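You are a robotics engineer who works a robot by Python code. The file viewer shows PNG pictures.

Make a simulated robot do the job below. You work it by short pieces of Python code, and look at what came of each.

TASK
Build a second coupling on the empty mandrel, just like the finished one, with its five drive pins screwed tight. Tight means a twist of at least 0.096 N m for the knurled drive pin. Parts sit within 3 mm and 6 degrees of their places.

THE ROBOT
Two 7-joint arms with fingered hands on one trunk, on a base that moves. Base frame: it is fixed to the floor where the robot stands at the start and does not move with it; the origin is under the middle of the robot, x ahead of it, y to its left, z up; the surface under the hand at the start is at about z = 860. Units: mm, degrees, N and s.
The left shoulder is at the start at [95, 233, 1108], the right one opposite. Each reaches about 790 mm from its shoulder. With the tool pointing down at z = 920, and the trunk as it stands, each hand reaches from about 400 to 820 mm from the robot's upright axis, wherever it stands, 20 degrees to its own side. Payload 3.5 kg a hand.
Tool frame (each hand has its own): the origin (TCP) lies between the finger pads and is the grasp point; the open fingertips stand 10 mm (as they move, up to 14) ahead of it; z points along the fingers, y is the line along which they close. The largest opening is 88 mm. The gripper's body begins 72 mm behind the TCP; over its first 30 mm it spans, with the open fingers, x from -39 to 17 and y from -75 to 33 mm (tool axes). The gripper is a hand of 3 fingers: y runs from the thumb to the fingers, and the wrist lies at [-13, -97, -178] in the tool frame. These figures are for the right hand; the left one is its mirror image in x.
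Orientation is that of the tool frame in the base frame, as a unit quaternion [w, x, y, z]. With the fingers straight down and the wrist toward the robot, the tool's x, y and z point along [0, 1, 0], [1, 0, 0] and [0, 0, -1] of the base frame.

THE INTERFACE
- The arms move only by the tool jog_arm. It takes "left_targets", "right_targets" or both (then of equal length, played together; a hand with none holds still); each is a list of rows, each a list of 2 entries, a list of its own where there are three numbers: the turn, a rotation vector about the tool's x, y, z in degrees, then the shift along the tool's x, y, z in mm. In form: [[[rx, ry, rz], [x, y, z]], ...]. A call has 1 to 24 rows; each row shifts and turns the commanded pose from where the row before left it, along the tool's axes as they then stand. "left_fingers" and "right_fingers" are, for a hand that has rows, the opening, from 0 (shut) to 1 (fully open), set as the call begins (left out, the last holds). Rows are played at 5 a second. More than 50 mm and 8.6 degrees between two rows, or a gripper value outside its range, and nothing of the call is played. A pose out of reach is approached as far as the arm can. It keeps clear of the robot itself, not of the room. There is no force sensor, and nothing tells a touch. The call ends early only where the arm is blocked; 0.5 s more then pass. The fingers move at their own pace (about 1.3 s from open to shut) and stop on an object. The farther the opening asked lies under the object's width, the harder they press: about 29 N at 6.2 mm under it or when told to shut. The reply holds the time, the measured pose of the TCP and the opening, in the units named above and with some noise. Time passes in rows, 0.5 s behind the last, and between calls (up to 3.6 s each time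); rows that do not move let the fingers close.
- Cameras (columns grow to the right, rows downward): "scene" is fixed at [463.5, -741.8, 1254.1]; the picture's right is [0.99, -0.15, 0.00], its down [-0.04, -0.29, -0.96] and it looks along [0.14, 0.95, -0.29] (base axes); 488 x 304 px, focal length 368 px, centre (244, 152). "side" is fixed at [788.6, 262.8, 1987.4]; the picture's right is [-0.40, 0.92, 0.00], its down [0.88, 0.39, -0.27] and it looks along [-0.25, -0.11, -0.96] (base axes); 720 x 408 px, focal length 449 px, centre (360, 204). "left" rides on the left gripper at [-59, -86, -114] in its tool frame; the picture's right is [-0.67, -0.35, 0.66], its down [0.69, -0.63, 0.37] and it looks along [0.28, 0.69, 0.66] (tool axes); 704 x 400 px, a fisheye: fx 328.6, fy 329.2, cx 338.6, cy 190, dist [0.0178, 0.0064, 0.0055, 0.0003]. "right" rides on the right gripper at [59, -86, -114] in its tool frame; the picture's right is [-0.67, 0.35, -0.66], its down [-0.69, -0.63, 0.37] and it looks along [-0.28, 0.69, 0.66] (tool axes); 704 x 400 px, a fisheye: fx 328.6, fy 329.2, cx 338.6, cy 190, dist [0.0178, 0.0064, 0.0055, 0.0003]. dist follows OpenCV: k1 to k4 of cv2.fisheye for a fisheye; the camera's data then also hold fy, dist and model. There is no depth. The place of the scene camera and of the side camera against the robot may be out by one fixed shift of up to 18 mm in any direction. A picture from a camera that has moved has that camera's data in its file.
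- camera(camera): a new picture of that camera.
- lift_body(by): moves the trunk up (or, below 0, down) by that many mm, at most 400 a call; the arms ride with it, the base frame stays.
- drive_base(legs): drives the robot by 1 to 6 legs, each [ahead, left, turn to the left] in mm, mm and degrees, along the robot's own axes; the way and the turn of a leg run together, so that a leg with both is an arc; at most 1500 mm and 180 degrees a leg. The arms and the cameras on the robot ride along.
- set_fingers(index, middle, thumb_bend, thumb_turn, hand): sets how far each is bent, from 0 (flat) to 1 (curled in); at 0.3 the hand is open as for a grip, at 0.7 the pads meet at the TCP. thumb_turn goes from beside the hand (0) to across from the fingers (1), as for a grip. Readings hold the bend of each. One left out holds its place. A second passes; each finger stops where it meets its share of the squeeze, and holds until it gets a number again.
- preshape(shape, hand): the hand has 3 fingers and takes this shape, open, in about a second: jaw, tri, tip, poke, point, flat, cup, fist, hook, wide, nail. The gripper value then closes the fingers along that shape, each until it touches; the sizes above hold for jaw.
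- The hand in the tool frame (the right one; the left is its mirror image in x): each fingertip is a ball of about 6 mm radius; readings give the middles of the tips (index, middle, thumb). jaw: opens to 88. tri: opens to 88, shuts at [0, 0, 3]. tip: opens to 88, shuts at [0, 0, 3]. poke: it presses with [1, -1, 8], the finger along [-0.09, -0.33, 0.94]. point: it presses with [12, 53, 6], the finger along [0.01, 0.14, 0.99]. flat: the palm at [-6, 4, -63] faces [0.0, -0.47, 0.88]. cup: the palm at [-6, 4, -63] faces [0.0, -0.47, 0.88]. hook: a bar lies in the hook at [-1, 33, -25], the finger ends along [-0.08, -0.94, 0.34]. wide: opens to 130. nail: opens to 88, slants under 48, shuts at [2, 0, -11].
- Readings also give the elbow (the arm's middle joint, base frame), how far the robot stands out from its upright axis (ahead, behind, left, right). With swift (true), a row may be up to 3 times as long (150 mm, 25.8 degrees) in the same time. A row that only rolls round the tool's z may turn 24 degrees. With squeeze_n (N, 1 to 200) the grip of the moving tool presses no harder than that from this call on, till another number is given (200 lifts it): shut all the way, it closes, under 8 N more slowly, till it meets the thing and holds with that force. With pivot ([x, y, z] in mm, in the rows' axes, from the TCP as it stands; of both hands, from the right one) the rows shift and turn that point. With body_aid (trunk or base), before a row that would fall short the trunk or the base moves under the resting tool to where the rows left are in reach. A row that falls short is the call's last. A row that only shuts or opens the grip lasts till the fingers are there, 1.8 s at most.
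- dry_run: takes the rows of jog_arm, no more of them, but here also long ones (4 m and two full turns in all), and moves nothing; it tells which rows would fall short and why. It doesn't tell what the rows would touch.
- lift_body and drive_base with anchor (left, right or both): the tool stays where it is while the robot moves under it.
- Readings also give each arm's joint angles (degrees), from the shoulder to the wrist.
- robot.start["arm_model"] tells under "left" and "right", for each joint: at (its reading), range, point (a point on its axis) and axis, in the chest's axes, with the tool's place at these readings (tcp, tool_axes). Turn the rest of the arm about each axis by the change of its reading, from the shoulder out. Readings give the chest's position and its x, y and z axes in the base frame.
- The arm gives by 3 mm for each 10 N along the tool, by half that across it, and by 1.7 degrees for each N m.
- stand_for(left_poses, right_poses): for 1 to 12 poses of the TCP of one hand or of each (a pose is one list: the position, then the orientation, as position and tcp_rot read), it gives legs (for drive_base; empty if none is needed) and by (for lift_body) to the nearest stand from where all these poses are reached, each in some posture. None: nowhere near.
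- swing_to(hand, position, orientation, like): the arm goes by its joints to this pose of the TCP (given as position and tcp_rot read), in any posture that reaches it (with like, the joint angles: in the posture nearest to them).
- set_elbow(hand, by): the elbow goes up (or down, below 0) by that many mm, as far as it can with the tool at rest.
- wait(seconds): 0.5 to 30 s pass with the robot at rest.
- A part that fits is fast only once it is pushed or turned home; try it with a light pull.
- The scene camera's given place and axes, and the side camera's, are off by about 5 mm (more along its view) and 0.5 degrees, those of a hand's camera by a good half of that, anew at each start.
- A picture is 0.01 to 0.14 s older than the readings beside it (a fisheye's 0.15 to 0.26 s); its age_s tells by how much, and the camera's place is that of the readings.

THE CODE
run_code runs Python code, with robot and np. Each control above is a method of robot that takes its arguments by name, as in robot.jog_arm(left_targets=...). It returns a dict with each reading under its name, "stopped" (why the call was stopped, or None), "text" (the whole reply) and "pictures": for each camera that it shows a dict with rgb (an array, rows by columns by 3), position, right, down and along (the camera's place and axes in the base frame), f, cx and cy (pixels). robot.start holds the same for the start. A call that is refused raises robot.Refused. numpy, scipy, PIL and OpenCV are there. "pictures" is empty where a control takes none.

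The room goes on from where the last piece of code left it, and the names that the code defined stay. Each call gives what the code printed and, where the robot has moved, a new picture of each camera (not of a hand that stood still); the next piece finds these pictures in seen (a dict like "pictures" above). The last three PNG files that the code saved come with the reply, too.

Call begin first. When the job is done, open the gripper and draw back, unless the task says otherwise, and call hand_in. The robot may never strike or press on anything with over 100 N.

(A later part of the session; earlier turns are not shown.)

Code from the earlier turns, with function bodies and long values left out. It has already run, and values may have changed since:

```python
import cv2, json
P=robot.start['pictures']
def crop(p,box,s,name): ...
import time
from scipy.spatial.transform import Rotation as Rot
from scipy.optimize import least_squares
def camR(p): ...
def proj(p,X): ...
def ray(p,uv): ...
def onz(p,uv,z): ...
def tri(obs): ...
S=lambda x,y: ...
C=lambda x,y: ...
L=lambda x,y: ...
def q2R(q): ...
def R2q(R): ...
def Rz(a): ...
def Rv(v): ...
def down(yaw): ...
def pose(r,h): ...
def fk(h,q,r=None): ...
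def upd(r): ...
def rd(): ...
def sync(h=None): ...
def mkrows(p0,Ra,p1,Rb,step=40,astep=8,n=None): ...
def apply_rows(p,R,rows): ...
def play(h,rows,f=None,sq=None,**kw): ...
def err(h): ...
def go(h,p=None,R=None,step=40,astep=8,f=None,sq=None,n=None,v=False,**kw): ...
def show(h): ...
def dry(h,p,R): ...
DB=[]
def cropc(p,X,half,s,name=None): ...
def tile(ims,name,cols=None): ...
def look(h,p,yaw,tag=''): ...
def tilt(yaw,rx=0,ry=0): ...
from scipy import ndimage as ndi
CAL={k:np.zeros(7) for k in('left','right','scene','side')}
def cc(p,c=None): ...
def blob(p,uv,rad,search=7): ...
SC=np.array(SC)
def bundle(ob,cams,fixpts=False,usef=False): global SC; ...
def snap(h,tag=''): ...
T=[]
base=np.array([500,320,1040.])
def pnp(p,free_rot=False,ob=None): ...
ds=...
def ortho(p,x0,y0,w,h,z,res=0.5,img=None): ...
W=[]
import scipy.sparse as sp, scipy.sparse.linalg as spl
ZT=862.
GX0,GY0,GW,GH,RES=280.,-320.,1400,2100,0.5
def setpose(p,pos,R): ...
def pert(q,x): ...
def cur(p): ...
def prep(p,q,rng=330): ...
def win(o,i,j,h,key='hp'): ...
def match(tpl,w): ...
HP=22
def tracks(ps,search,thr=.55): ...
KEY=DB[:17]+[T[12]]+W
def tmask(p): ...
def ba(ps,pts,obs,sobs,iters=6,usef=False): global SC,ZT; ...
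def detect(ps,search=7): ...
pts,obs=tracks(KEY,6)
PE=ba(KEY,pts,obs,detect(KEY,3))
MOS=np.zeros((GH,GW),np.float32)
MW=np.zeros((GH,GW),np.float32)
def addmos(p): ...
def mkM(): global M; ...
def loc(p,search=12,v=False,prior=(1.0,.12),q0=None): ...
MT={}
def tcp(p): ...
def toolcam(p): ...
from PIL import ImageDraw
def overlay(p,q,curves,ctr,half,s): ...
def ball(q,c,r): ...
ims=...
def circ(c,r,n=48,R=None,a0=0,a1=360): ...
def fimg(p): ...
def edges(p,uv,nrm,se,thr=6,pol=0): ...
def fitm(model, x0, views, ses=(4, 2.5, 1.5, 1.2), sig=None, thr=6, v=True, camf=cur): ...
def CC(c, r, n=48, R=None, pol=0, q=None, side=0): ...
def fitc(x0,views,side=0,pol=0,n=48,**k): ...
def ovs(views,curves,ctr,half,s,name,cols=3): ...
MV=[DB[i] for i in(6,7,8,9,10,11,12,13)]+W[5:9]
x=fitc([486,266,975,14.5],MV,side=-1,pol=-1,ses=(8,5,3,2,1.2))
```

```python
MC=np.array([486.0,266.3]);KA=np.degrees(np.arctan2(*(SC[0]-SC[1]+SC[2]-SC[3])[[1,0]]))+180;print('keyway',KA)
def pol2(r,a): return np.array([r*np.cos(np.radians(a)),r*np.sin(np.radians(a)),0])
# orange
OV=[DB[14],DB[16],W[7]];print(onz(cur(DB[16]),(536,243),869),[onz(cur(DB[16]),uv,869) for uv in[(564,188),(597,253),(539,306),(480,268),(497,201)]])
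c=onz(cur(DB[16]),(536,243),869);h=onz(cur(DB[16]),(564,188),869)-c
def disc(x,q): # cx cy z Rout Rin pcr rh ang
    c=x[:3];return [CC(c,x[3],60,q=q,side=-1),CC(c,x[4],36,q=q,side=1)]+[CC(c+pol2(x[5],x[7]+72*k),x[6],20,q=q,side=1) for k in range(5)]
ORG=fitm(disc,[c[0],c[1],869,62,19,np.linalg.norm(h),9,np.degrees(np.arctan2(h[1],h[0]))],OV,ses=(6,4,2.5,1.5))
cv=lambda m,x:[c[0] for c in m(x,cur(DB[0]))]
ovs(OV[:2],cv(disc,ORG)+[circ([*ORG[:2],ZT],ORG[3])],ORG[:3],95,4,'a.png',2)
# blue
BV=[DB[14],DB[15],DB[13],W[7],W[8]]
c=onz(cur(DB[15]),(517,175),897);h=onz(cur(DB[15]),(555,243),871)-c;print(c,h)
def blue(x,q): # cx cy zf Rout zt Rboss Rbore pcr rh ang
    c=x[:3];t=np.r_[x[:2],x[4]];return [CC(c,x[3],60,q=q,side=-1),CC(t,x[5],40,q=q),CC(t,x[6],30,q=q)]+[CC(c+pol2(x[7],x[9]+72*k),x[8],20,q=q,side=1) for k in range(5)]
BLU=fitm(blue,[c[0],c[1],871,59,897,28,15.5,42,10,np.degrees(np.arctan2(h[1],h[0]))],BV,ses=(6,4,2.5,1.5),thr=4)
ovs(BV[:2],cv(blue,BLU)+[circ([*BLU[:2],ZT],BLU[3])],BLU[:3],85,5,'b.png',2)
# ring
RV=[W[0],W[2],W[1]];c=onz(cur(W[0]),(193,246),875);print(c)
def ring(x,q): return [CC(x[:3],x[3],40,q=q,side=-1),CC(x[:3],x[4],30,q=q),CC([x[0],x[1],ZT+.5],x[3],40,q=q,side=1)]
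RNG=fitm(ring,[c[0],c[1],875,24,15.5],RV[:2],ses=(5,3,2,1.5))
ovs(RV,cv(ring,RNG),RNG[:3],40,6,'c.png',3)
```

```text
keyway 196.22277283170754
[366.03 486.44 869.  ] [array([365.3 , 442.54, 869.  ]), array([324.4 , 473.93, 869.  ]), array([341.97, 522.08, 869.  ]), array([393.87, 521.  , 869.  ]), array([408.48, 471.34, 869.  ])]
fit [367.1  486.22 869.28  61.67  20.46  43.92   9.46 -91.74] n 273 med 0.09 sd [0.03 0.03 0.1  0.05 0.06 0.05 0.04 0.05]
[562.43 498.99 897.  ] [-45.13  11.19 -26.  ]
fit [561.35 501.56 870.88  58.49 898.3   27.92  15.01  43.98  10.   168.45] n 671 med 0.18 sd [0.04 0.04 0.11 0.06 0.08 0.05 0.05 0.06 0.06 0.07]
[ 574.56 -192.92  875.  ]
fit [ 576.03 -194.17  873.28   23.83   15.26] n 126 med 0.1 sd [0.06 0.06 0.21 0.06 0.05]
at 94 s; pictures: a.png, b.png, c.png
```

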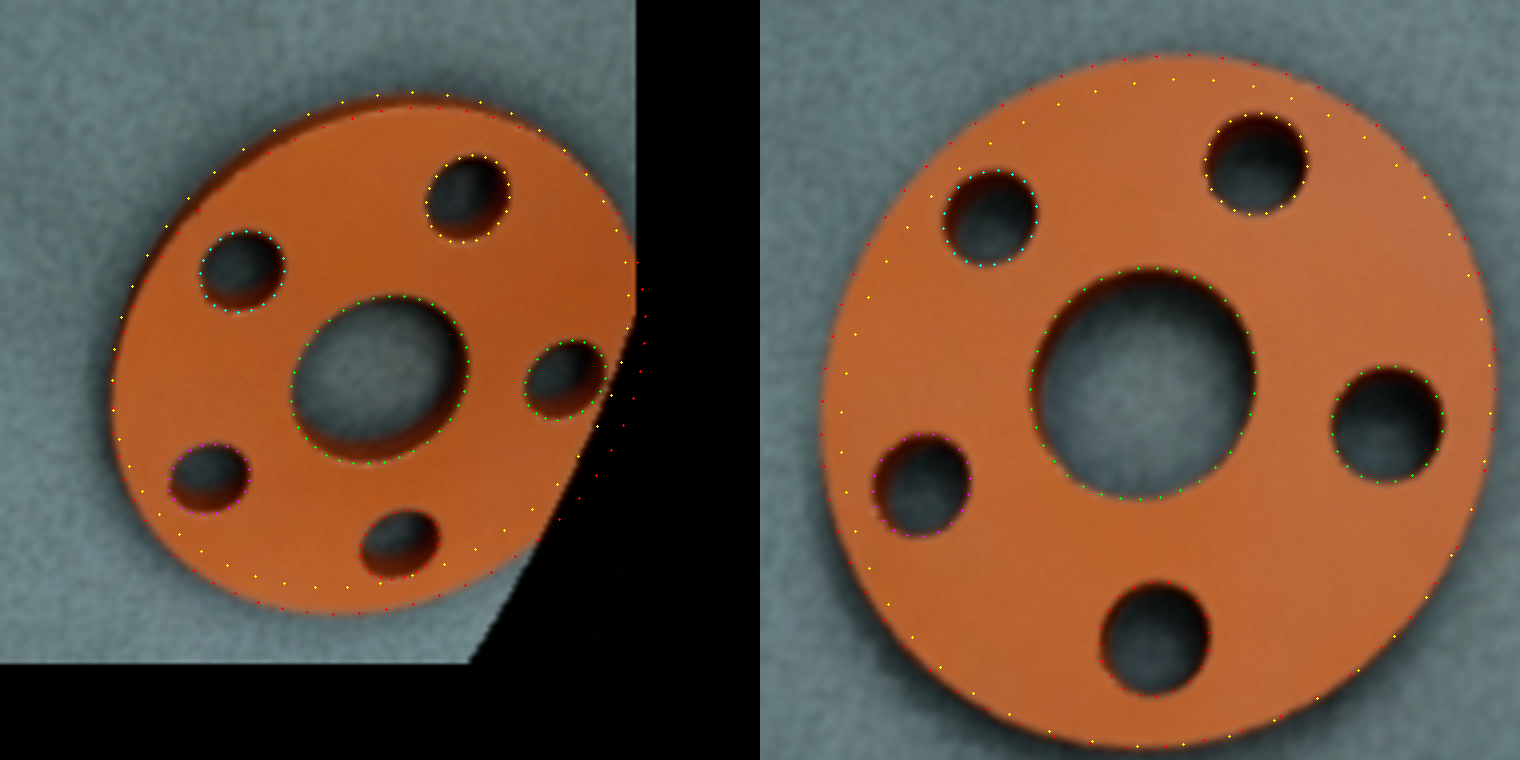

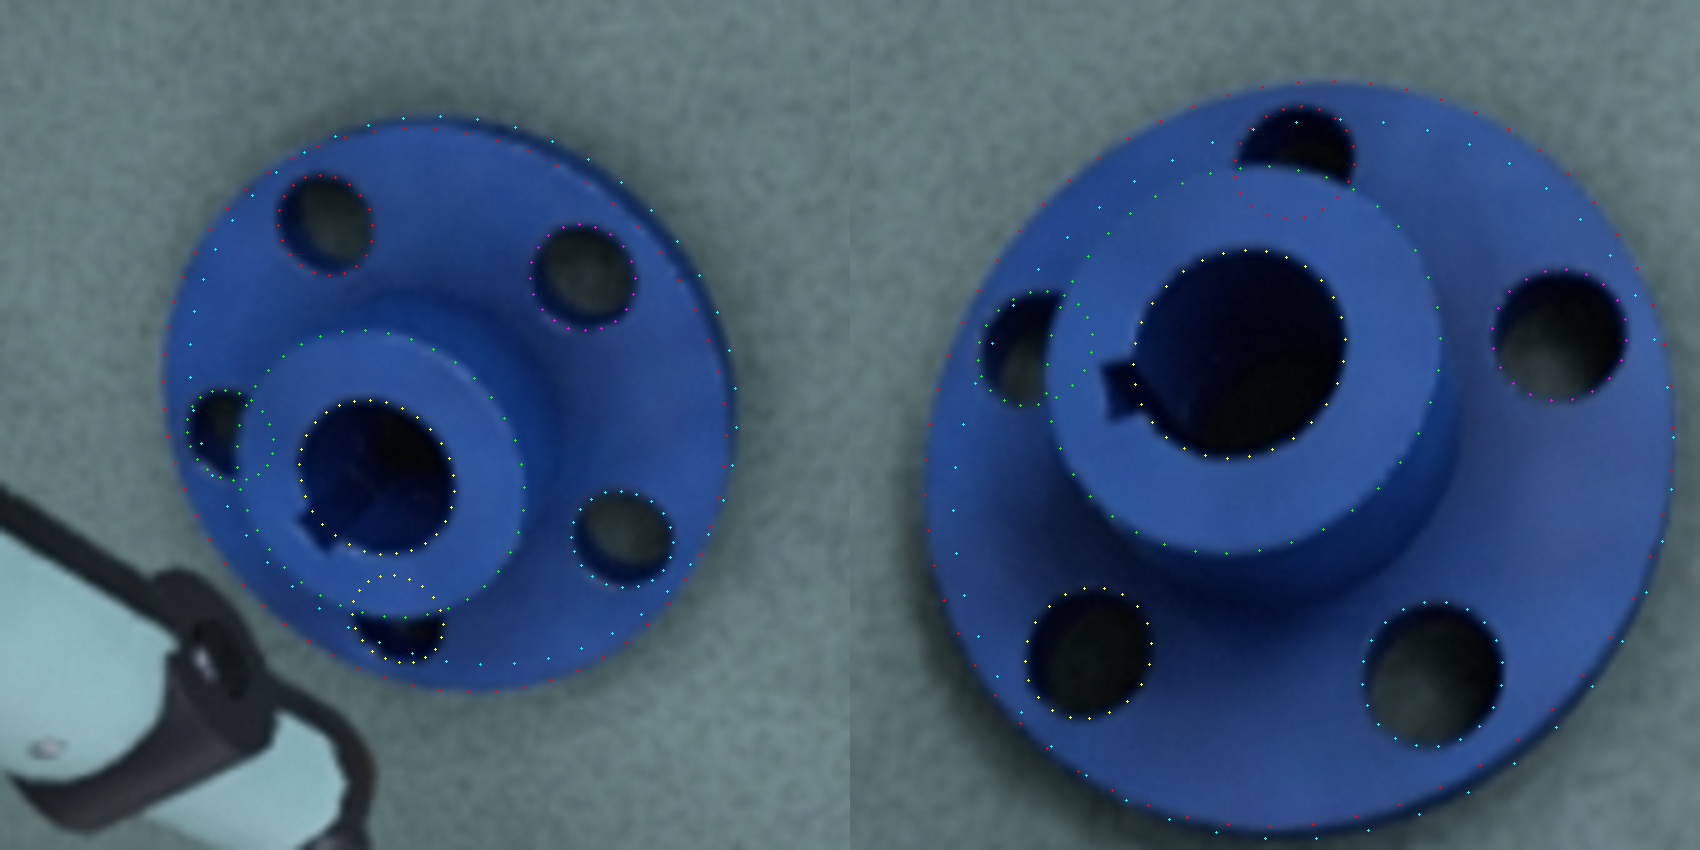

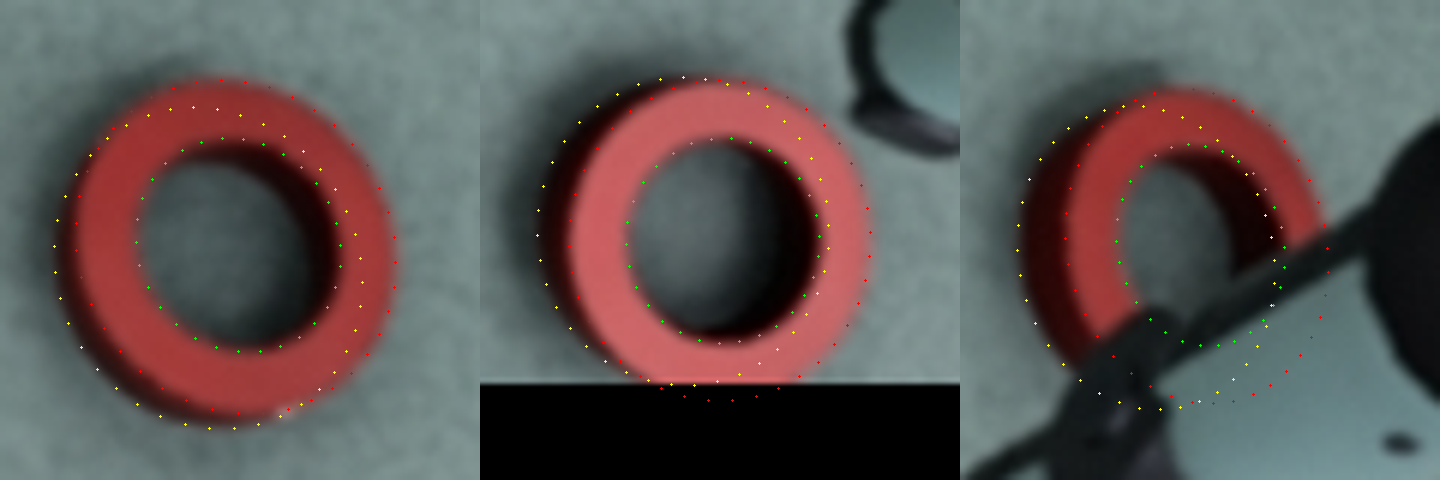

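```python
GV=[W[3],W[2],DB[3],DB[5]]
c=onz(cur(W[3]),(163,86),900);h=onz(cur(W[3]),(173,124),900)-c;print(c,h)
def grey(x,q): # cx cy z Rout Rin pcr rh ang
    c=x[:3];return [CC(c,x[3],60,q=q,side=-1),CC(c,x[4],36,q=q,side=1)]+[CC(c+pol2(x[5],x[7]+72*k),x[6],12,q=q) for k in range(5)]
GRY=fitm(grey,[c[0],c[1],900,59,15.5,44,4,np.degrees(np.arctan2(h[1],h[0]))],GV,ses=(5,3,2,1.5))
ovs(GV,cv(grey,GRY)+[circ(GRY[:3]-[0,0,14],GRY[3])],GRY[:3],65,6,'a.png',2)
FV=[DB[0],DB[1],DB[2]]
FC=np.array([SC[4][0]+SC[5][0],SC[4][1]+SC[5][1]])/2+pol2(61,KA-180)[:2];print(FC)
def fin(x,q): # cx cy ztop(mand) r  zboss rboss zfl rfl zbush rbush zpin rpin ang
    c=np.r_[x[:2],0];z=lambda a:c+[0,0,a]
    return [CC(z(x[2]),x[3],30,q=q,side=-1),CC(z(x[4]),x[5],40,q=q,side=-1),CC(z(x[6]),x[7],60,q=q,side=-1)]+[CC(z(x[8])+pol2(44,x[12]+72*k),x[9],20,q=q,side=-1) for k in range(5)]+[CC(z(x[10])+pol2(44,x[12]+72*k),x[11],12,q=q) for k in range(5)]
o=lambda p,x,y,s=5:(cur(p),np.round(proj(p,[743,305,945])[0])-125+np.array([x,y])/s-.5)
print('pin',tri([o(DB[0],1000,508),o(DB[1],788,330),o(DB[2],908,692)]))
print('key',tri([o(DB[0],648,533),o(DB[1],556,415),o(DB[2],552,571)]))
print('mand',tri([o(DB[0],584,508),o(DB[1],517,494),o(DB[2],577,514)]))
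print('slv',tri([o(DB[0],1004,514),o(DB[1],797,339),o(DB[2],917,698)]))
FIN=fitm(fin,[*FC,981,14.2,979,28,950,59,959,12.5,962,3.6,KA+36],FV,ses=(3,2,1.5),thr=4)
ovs(FV[:2],cv(fin,FIN),[*FC,955],100,4,'b.png',2)
tile([cropc(cur(p),X,45,8) for p,X in((DB[4],[657,130,905]),(DB[5],[657,130,905]),(W[4],[657,130,905]),(W[3],[718,-65,930]),(W[2],[718,-65,930]),(W[0],[718,-65,930]))],'c.png',3)
```

```text
[850.42  35.16 900.  ] [-22.42 -37.64   0.  ]
fit [ 851.07   36.1   898.23   58.73   14.79   43.92    3.54 -119.8 ] n 366 med 0.13 sd [0.11 0.05 0.11 0.08 0.08 0.06 0.05 0.08]
[746.49 300.47]
pin (array([719.57, 266.04, 961.52]), [array([ 0.3, -0.4]), array([0.1, 0.2]), array([-0.3,  0.1])])
key (array([732.61, 296.64, 992.73]), [array([-0.3, -0.2]), array([-0.4, -0. ]), array([0.3, 0.6])])
mand (array([746.79, 300.6 , 978.82]), [array([-0.3, -0.2]), array([ 0.6, -0. ]), array([-0.3, -0.3])])
slv (array([719.57, 265.82, 958.65]), [array([ 0.4, -0.3]), array([0. , 0.2]), array([-0.3, -0. ])])
fit [746.81 300.71 980.29  14.29 976.21  27.79 948.3   58.46 957.13  11.78 961.1    3.94 232.22] n 517 med 0.17 sd [0.04 0.03 0.16 0.1  0.18 0.08 0.15 0.08 0.14 0.07 0.08 0.03 0.04]
at 94 s; pictures: a.png, b.png
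```

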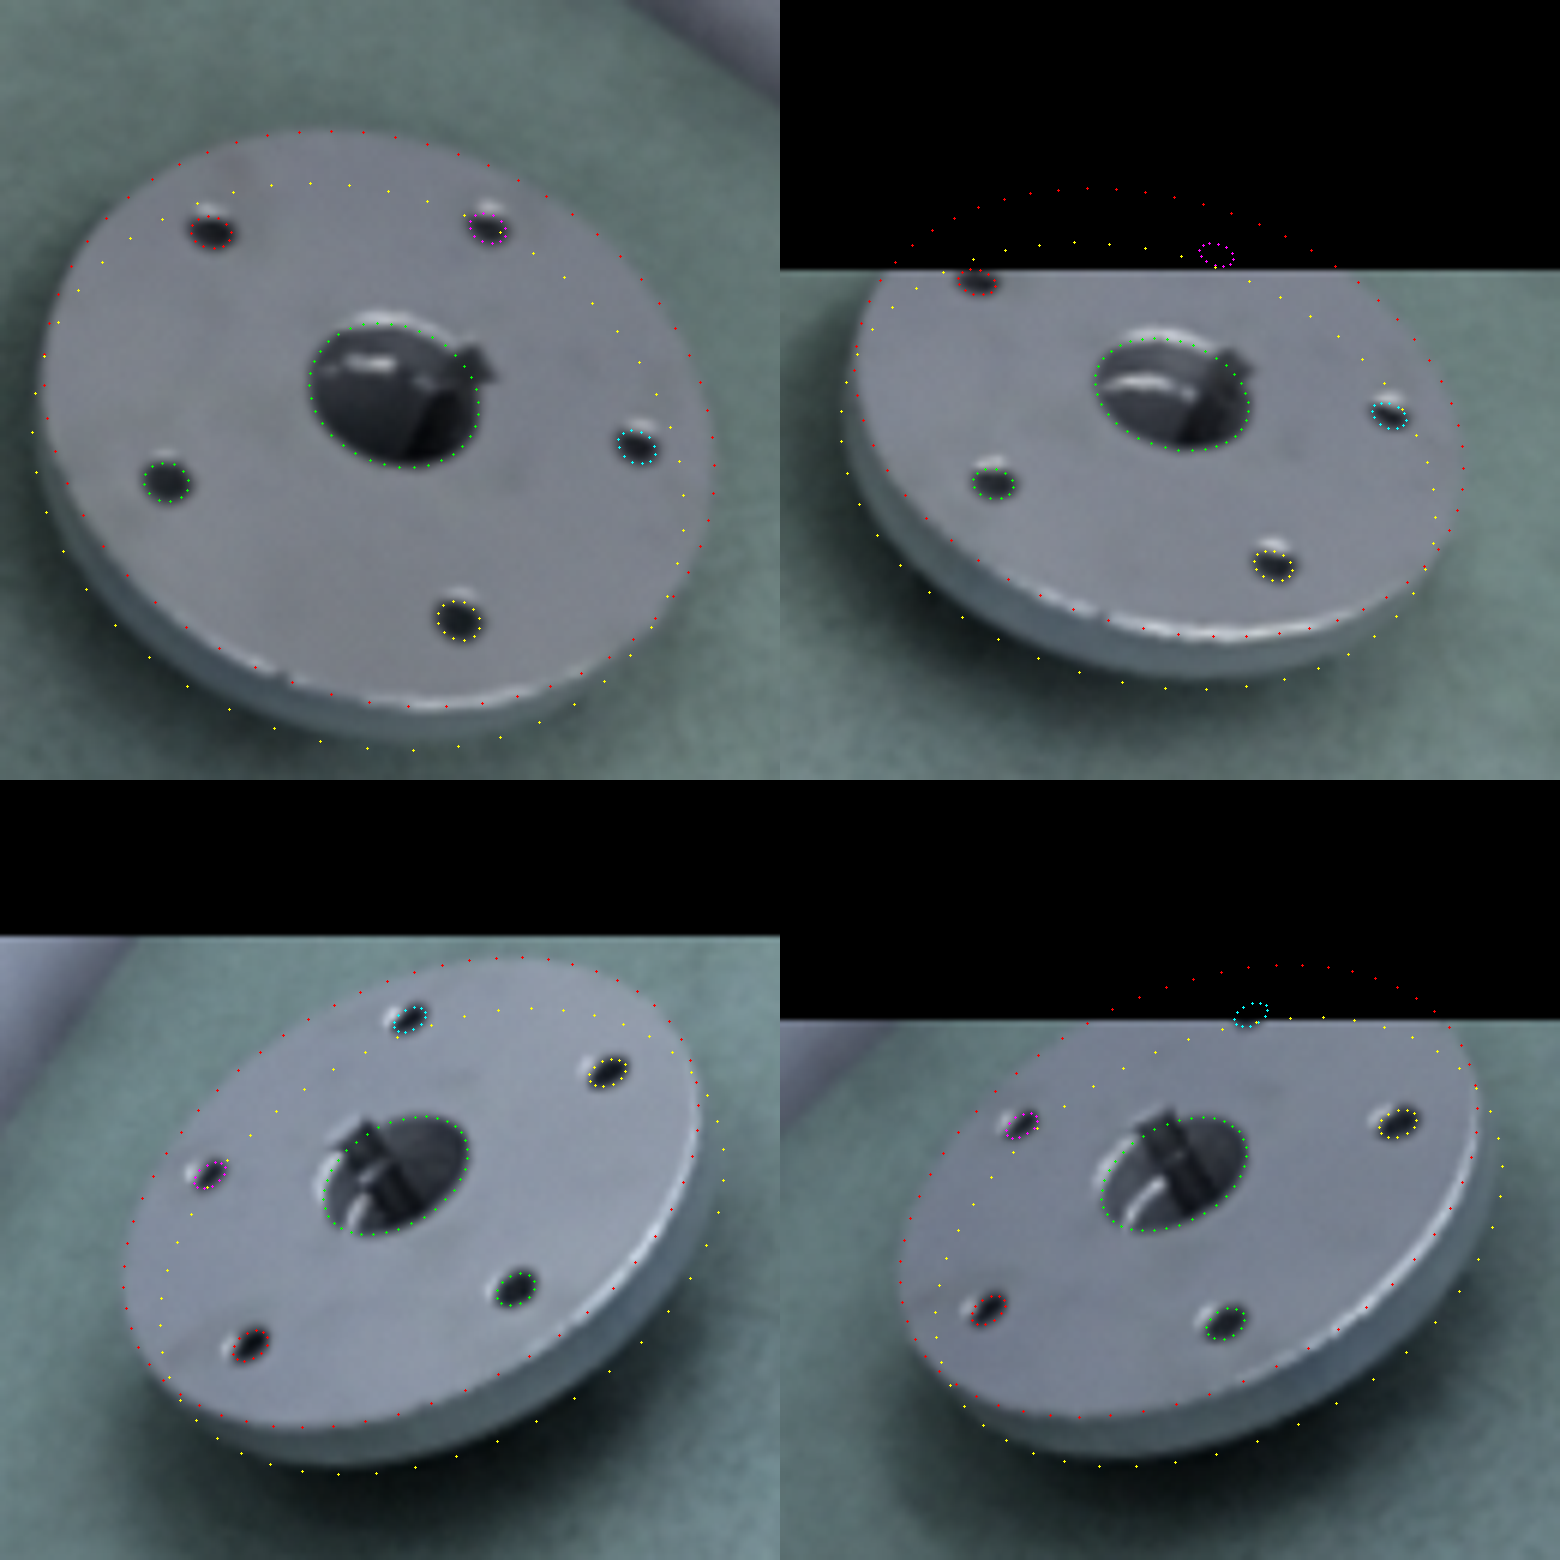

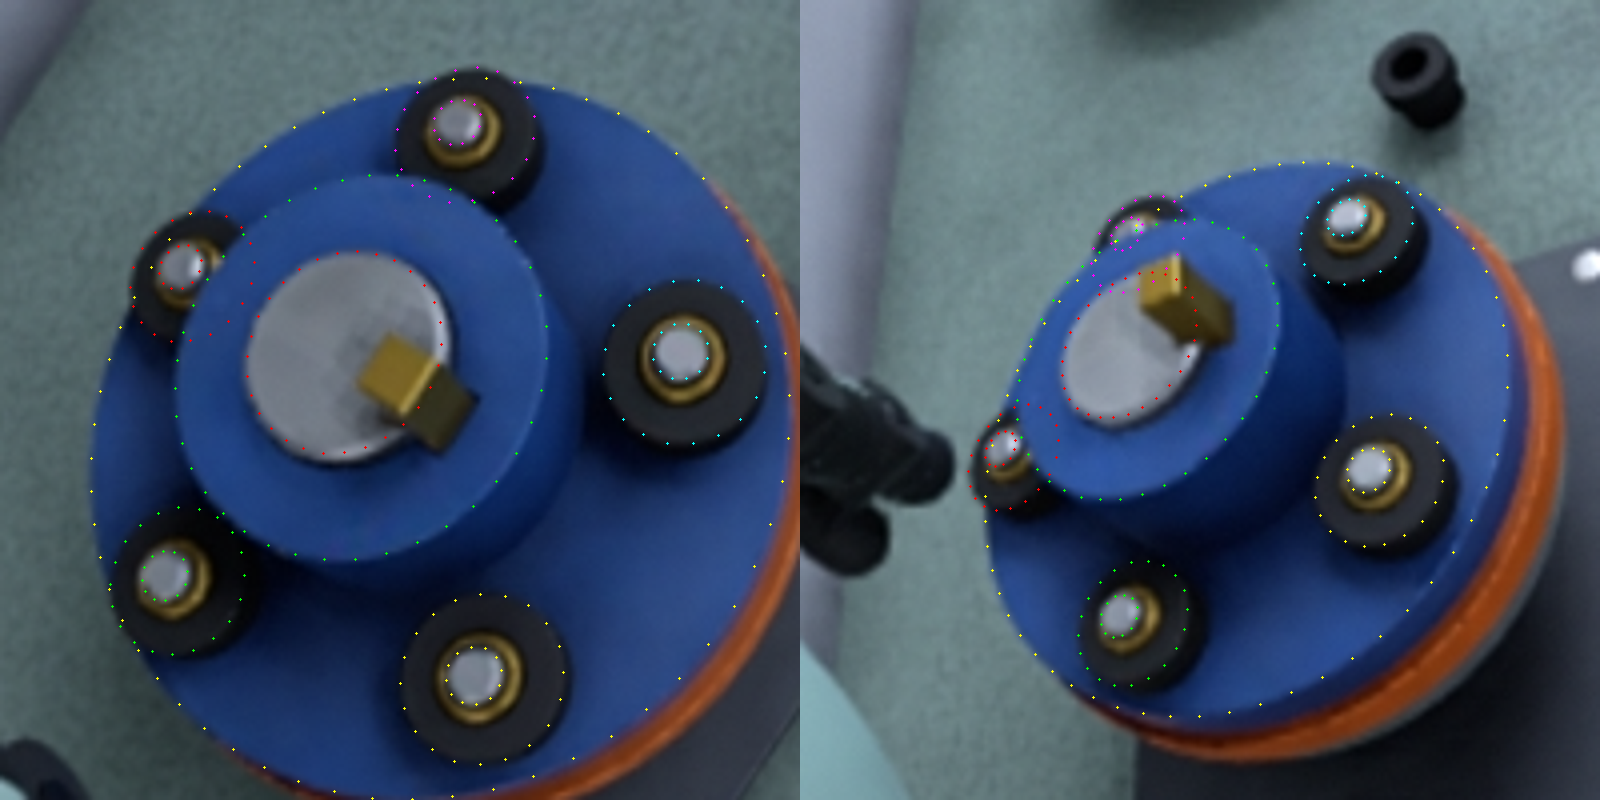

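```python
tile([cropc(cur(p),X,hf,s) for p,X,hf,s in((DB[4],[657,130,905],33,8),(DB[5],[657,130,905],33,8),(W[4],[657,130,905],33,8),(W[3],[718,-65,925],53,5),(W[2],[718,-65,925],53,5),(W[0],[718,-65,925],53,5))],'a.png',3)
# rough positions from the side picture, corrected by the screws
side=dict(P['side']);side['cam']='side';side['id']=-1;side['rgb']=np.asarray(side['rgb']).astype(np.uint8)
sxy=lambda x,y:np.array((180+x/4-0.5,140+y/4-.5))
cor=[(SC[0],sxy(830,397)),(SC[1],sxy(850,213)),(SC[2],sxy(1021,421)),(SC[3],sxy(1037,237)),(SC[4],sxy(739,606)),(SC[5],sxy(937,633)),(SC[6],sxy(642,506)),(SC[7],sxy(650,451)),(RNG[:3],sxy(233,165)),(GRY[:3],sxy(347,704)),(ORG[:3],sxy(1320,285)),([*BLU[:2],BLU[4]],sxy(1256,569)),([*MC,981],sxy(956,272))]
s=least_squares(lambda x:np.r_[np.concatenate([proj(cc(side,np.r_[x,0]),X)[0]-uv for X,uv in cor]),x*.02],np.zeros(6));CAL['side']=np.r_[s.x,0];print(s.x,np.abs(s.fun).max())
BUSH=np.array([onz(cc(side),sxy(*uv),880) for uv in[(753,114),(343,314),(621,376),(603,649),(1339,896)]])
SLV=np.array([onz(cc(side),sxy(*uv),881) for uv in[(412,90),(701,235),(1113,279),(853,526),(95,606)]])
PIN=np.array([onz(cc(side),sxy(*uv),900) for uv in[(617,473),(549,464),(482,455),(414,446),(347,438)]])
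print(BUSH,SLV,PIN,sep='\n')
def bestv(X,n=4,ps=None,maxd=420):
    L_=[]
    for p in(ps or KEY):
        q=cur(p);u,v=proj(q,X)[0];d=np.linalg.norm(q['position']-X)
        uu=u if p['cam']=='left' else 677-u
        if 15<v<385 and 15<u<690 and d<maxd and not(uu<345 and v>115) and not(uu<440 and v>270):L_.append((d,p['id'],p))
    return [p for _,_,p in sorted(L_)[:n]]
tile([cropc(cur(p),X-[0,0,10],25,8) for X in(BUSH[2],BUSH[0],SLV[1],SLV[2]) for p in bestv(X,7)[::2]],'b.png',4)
```

```text
[ 0.01 -0.28  0.11 -5.75 -3.58 -3.59] 0.26997015925519463
[[409.35 106.18 880.  ]
 [638.05 -79.63 880.  ]
 [603.72  99.55 880.  ]
 [761.49 159.57 880.  ]
 [717.32 612.06 880.  ]]
[[ 484.15 -106.5   881.  ]
 [ 499.01  108.48  881.  ]
 [ 420.48  361.59  881.  ]
 [ 632.33  269.78  881.  ]
 [ 862.54 -135.02  881.  ]]
[[662.96 125.21 900.  ]
 [674.6   84.8  900.  ]
 [686.03  44.82 900.  ]
 [697.74   4.16 900.  ]
 [709.8  -35.79 900.  ]]
at 94 s; pictures: a.png, b.png
```

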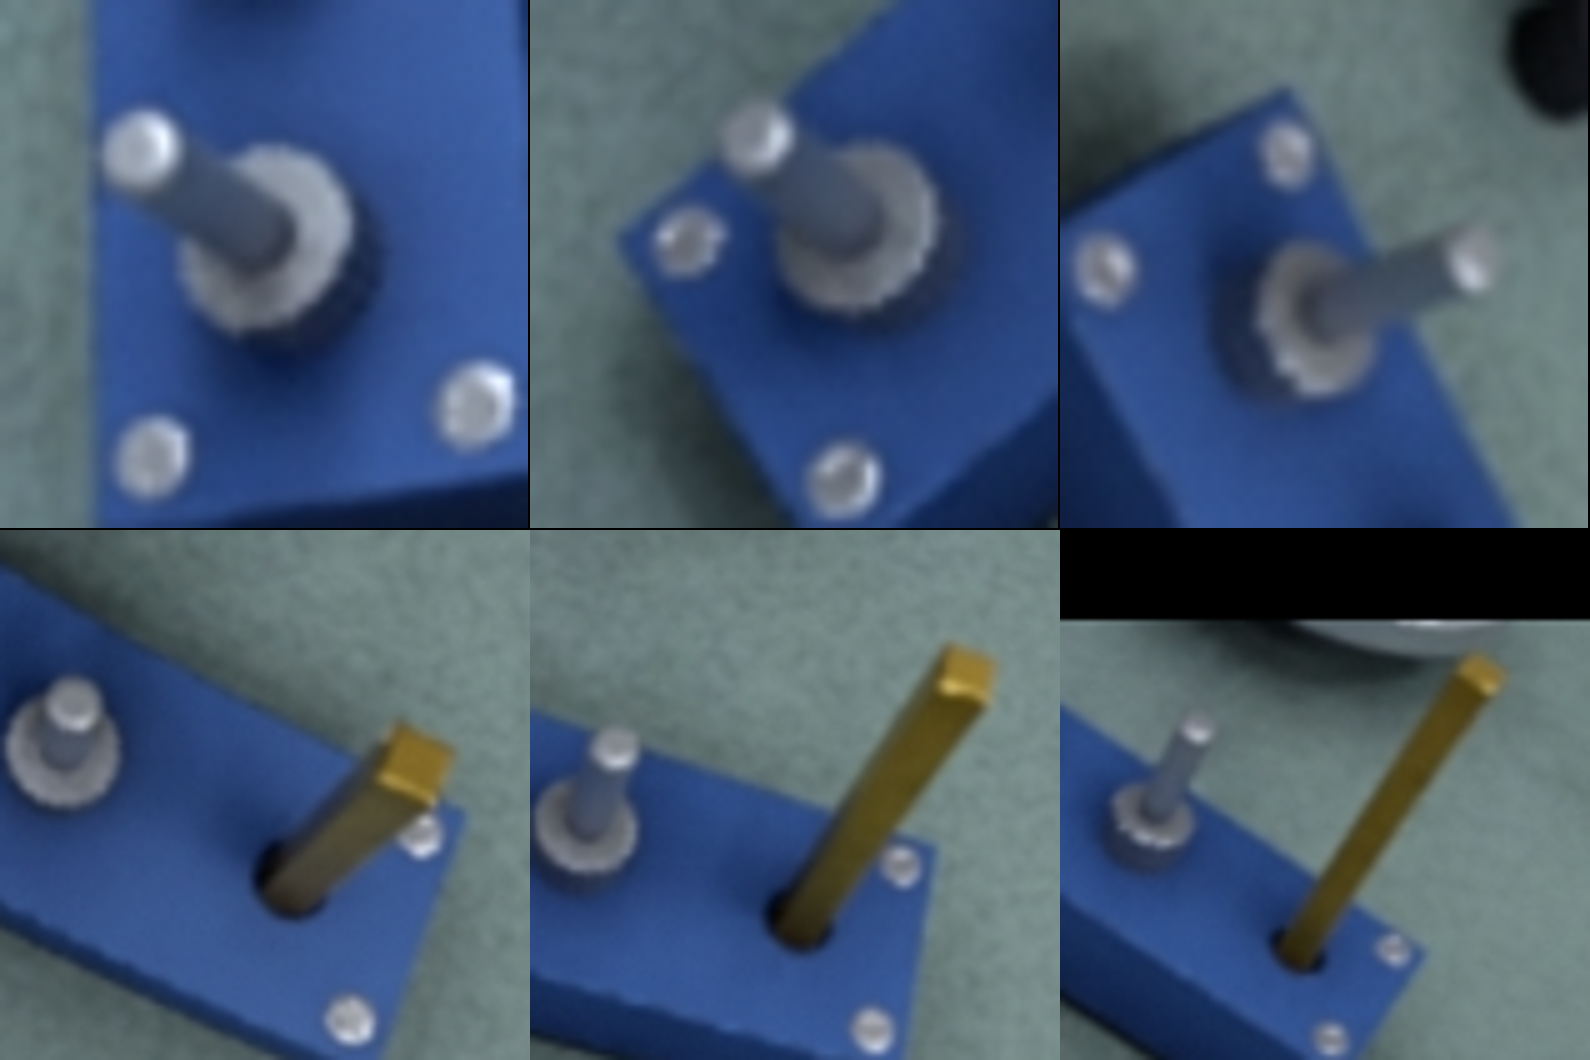

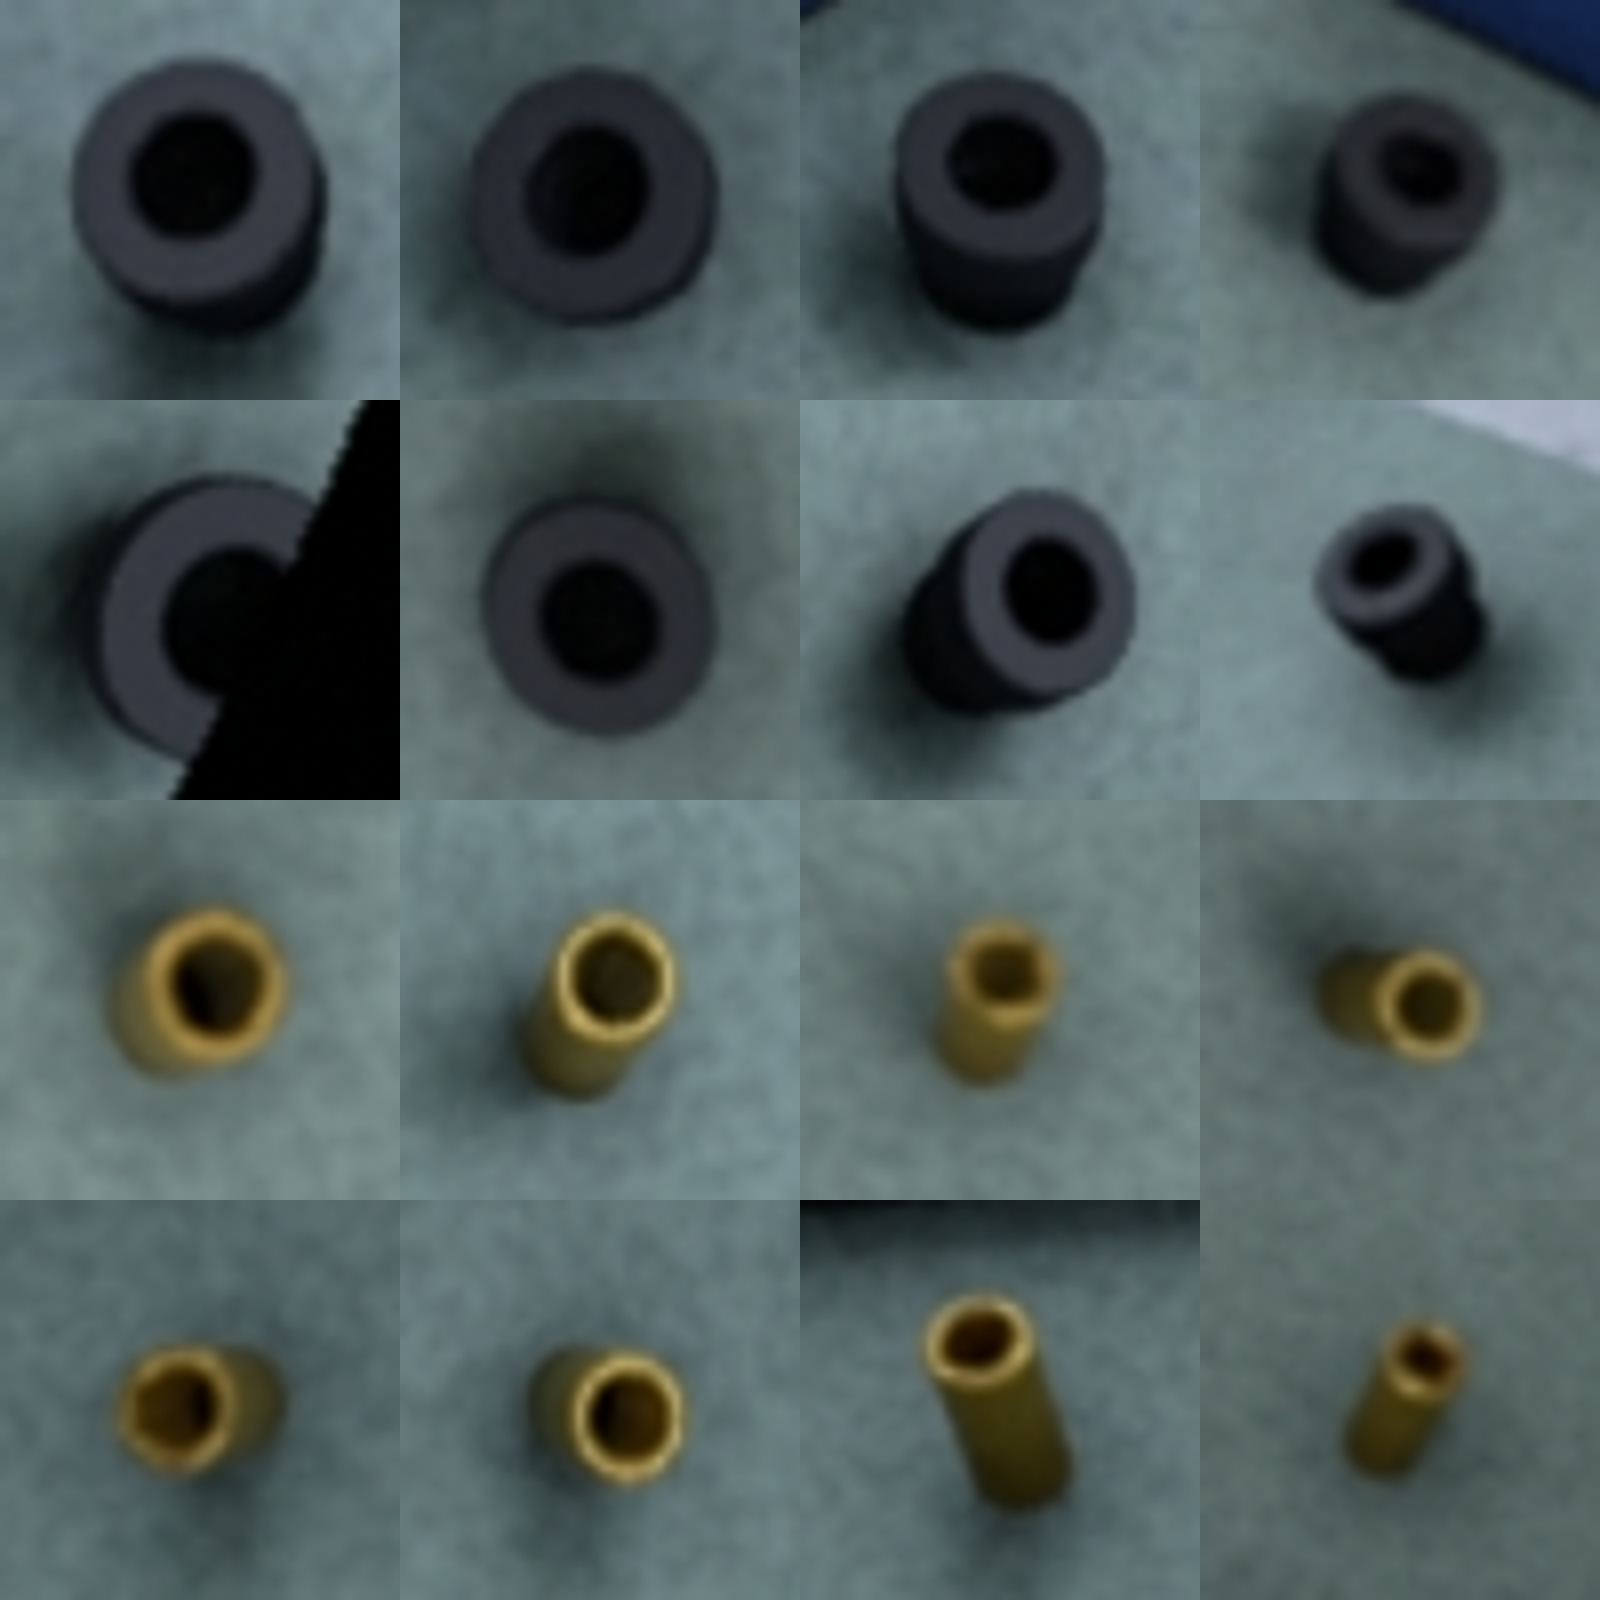

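```python
def SIL(c,ax,r,z0,z1,q,n=8,pol=0,which=(1,-1)):
    out=[];c=np.array(c,float);ax=np.array(ax,float)
    d=q['position']-c;d=d-ax*(d@ax);D=np.linalg.norm(d);d/=D;e=np.cross(ax,d);ca=r/D
    for s in which:
        X=c+r*(d*ca+s*e*np.sqrt(1-ca*ca))+np.linspace(z0,z1,n)[:,None]*ax
        out.append((X,np.tile(ax*s,(n,1)),pol,np.ones(n,bool)))
    return out
Z=np.array([0,0,1.])
def mb(x,q): return [CC(x[:3],x[3],32,q=q,side=-1),CC(x[:3],x[4],20,q=q),CC([x[0],x[1],ZT+.4],x[5],24,q=q,side=1)]
def ms(x,q): return [CC(x[:3],x[3],20,q=q,side=-1),CC(x[:3],x[4],16,q=q,pol=1),CC([x[0],x[1],ZT+.3],x[3],16,q=q,side=1)]+SIL([x[0],x[1],ZT],Z,x[3],3,18,q,6)
def mp(x,q): return [CC(x[:3],x[3],16,q=q,side=-1,pol=-1),CC([x[0],x[1],x[4]],x[5],32,q=q,pol=-1)]+SIL(x[:3],Z,x[6],-14,-3,q,6)
ims=[]
for k in range(5):
    vs=bestv(BUSH[k],6,maxd=480);x=fitm(mb,[*BUSH[k],12,6.3,9.7],vs,ses=(3,2,1.5,1.2),thr=4,sig=[5,5,2,1,1,1]);BUSH[k]=x[:3];ims.append(overlay(vs[0],cur(vs[0]),[c[0][c[3]] for c in mb(x,cur(vs[0]))],x[:3]-[0,0,10],20,8))
for k in range(5):
    vs=bestv(SLV[k],6);x=fitm(ms,[*SLV[k],6,4.3],vs,ses=(3,2,1.5,1.2),sig=[5,5,2,1,1]);SLV[k]=x[:3];ims.append(overlay(vs[0],cur(vs[0]),[c[0][c[3]] for c in ms(x,cur(vs[0]))],x[:3]-[0,0,10],20,8))
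for k in range(5):
    vs=bestv(PIN[k],6);x=fitm(mp,[*PIN[k][:2],923.5,3.7,897,9,4],vs,ses=(3,2,1.5,1.2),sig=[5,5,2,1,2,1,1]);PIN[k]=x[:3];ims.append(overlay(vs[0],cur(vs[0]),[c[0][c[3]] for c in mp(x,cur(vs[0]))],x[:3]-[0,0,18],26,6))
tile(ims,'a.png',5)
o=lambda p,x,y:(cur(p),np.round(proj(cur(p),[718,-65,925])[0])-53+np.array([x,y])/5-.5)
print('key top',tri([o(W[3],417,763-530),o(W[2],968-530,673-530),o(W[0],1481-1060,675-530)]))
print('key base',tri([o(W[3],292,878-530),o(W[2],800-530,920-530),o(W[0],1298-1060,950-530)]))
```

```text
fit [408.24 105.61 878.53  11.93   6.18   9.67] n 238 med 0.14 sd [0.04 0.06 0.13 0.05 0.04 0.11]
fit [637.08 -79.53 878.32  11.83   6.07   9.36] n 225 med 0.14 sd [0.05 0.05 0.13 0.06 0.05 0.08]
fit [603.43  99.89 878.24  11.85   6.17   9.6 ] n 269 med 0.17 sd [0.06 0.04 0.15 0.06 0.04 0.07]
fit [761.27 159.95 878.15  11.76   6.01   9.51] n 282 med 0.12 sd [0.06 0.04 0.12 0.06 0.05 0.07]
numpy/_core/fromnumeric.py:3860: RuntimeWarning: Mean of empty slice.
  return _methods._mean(a, axis=axis, dtype=dtype,
numpy/_core/_methods.py:144: RuntimeWarning: invalid value encountered in scalar divide
  ret = ret.dtype.type(ret / rcount)
fit [717.32 612.06 880.    12.     6.3    9.7 ] n 0 med nan sd [6.  6.  2.4 1.2 1.2 1.2]
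Traceback (most recent call last):
  File "code21", line 15, in <module>
    vs=bestv(BUSH[k],6,maxd=480);x=fitm(mb,[*BUSH[k],12,6.3,9.7],vs,ses=(3,2,1.5,1.2),thr=4,sig=[5,5,2,1,1,1]);BUSH[k]=x[:3];ims.append(overlay(vs[0],cur(vs[0]),[c[0][c[3]] for c in mb(x,cur(vs[0]))],x[:3]-[0,0,10],20,8))
                                                                                                                                                ~~^^^
IndexError: list index out of range
at 94 s; pictures: none, as the robot has not moved
```

```python
for k in range(5):
    vs=bestv(SLV[k],6);x=fitm(ms,[*SLV[k][:2],880,6,4.3],vs,ses=(3,2,1.5,1.2),sig=[5,5,2,1,1]);SLV[k]=x[:3];ims.append(overlay(vs[0],cur(vs[0]),[c[0][c[3]] for c in ms(x,cur(vs[0]))],x[:3]-[0,0,10],20,8))
for k in range(5):
    vs=bestv(PIN[k],6);x=fitm(mp,[*PIN[k][:2],923.5,3.7,897,9,4],vs,ses=(3,2,1.5,1.2),sig=[5,5,2,1,2,1,1]);PIN[k]=x[:3];ims.append(overlay(vs[0],cur(vs[0]),[c[0][c[3]] for c in mp(x,cur(vs[0]))],x[:3]-[0,0,18],26,6))
tile(ims,'a.png',5)
o=lambda p,x,y:(cur(p),np.round(proj(cur(p),[718,-65,925])[0])-53+np.array([x,y])/5-.5)
print('key top',tri([o(W[3],417,763-530),o(W[2],968-530,673-530),o(W[0],1481-1060,675-530)]))
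print('key base',tri([o(W[3],292,878-530),o(W[2],800-530,920-530),o(W[0],1298-1060,950-530)]))
```

```text
fit [ 484.17 -107.27  881.59    5.86    4.01] n 71 med 0.11 sd [0.07 0.07 0.35 0.06 0.05]
fit [498.46 109.   881.63   5.8    4.06] n 211 med 0.16 sd [0.04 0.04 0.15 0.04 0.04]
fit [420.12 361.87 881.44   3.93   3.99] n 194 med 0.16 sd [0.04 0.04 0.11 0.05 0.04]
fit [632.68 270.78 881.54   5.74   3.96] n 203 med 0.16 sd [0.05 0.04 0.15 0.04 0.04]
fit [ 862.94 -133.95  881.51    5.73    3.57] n 71 med 0.11 sd [0.25 0.09 0.3  0.09 0.1 ]
fit [662.48 125.37 922.5    2.97 896.53   8.87   3.95] n 252 med 0.14 sd [0.06 0.03 0.26 0.14 0.1  0.03 0.06]
fit [674.04  85.06 922.53   3.21 896.54   8.91   4.11] n 255 med 0.16 sd [0.08 0.04 0.33 0.22 0.13 0.04 0.05]
fit [685.94  44.78 922.93   2.8  896.39   8.91   4.03] n 252 med 0.16 sd [0.06 0.04 0.27 0.17 0.11 0.04 0.06]
fit [697.67   4.45 921.93   3.46 896.45   8.91   4.07] n 252 med 0.14 sd [0.05 0.04 0.24 0.13 0.1  0.03 0.06]
fit [709.37 -35.76 921.7    3.73 896.48   8.89   4.03] n 254 med 0.12 sd [0.05 0.04 0.26 0.16 0.09 0.03 0.06]
key top (array([721.72, -76.17, 968.44]), [array([-0. , -0.1]), array([-0.3,  0.2]), array([ 0.3, -0. ])])
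key base (array([721.22, -76.  , 887.02]), [array([0. , 0.3]), array([-0.2, -0.3]), array([0.1, 0.1])])
at 94 s; pictures: a.png
```

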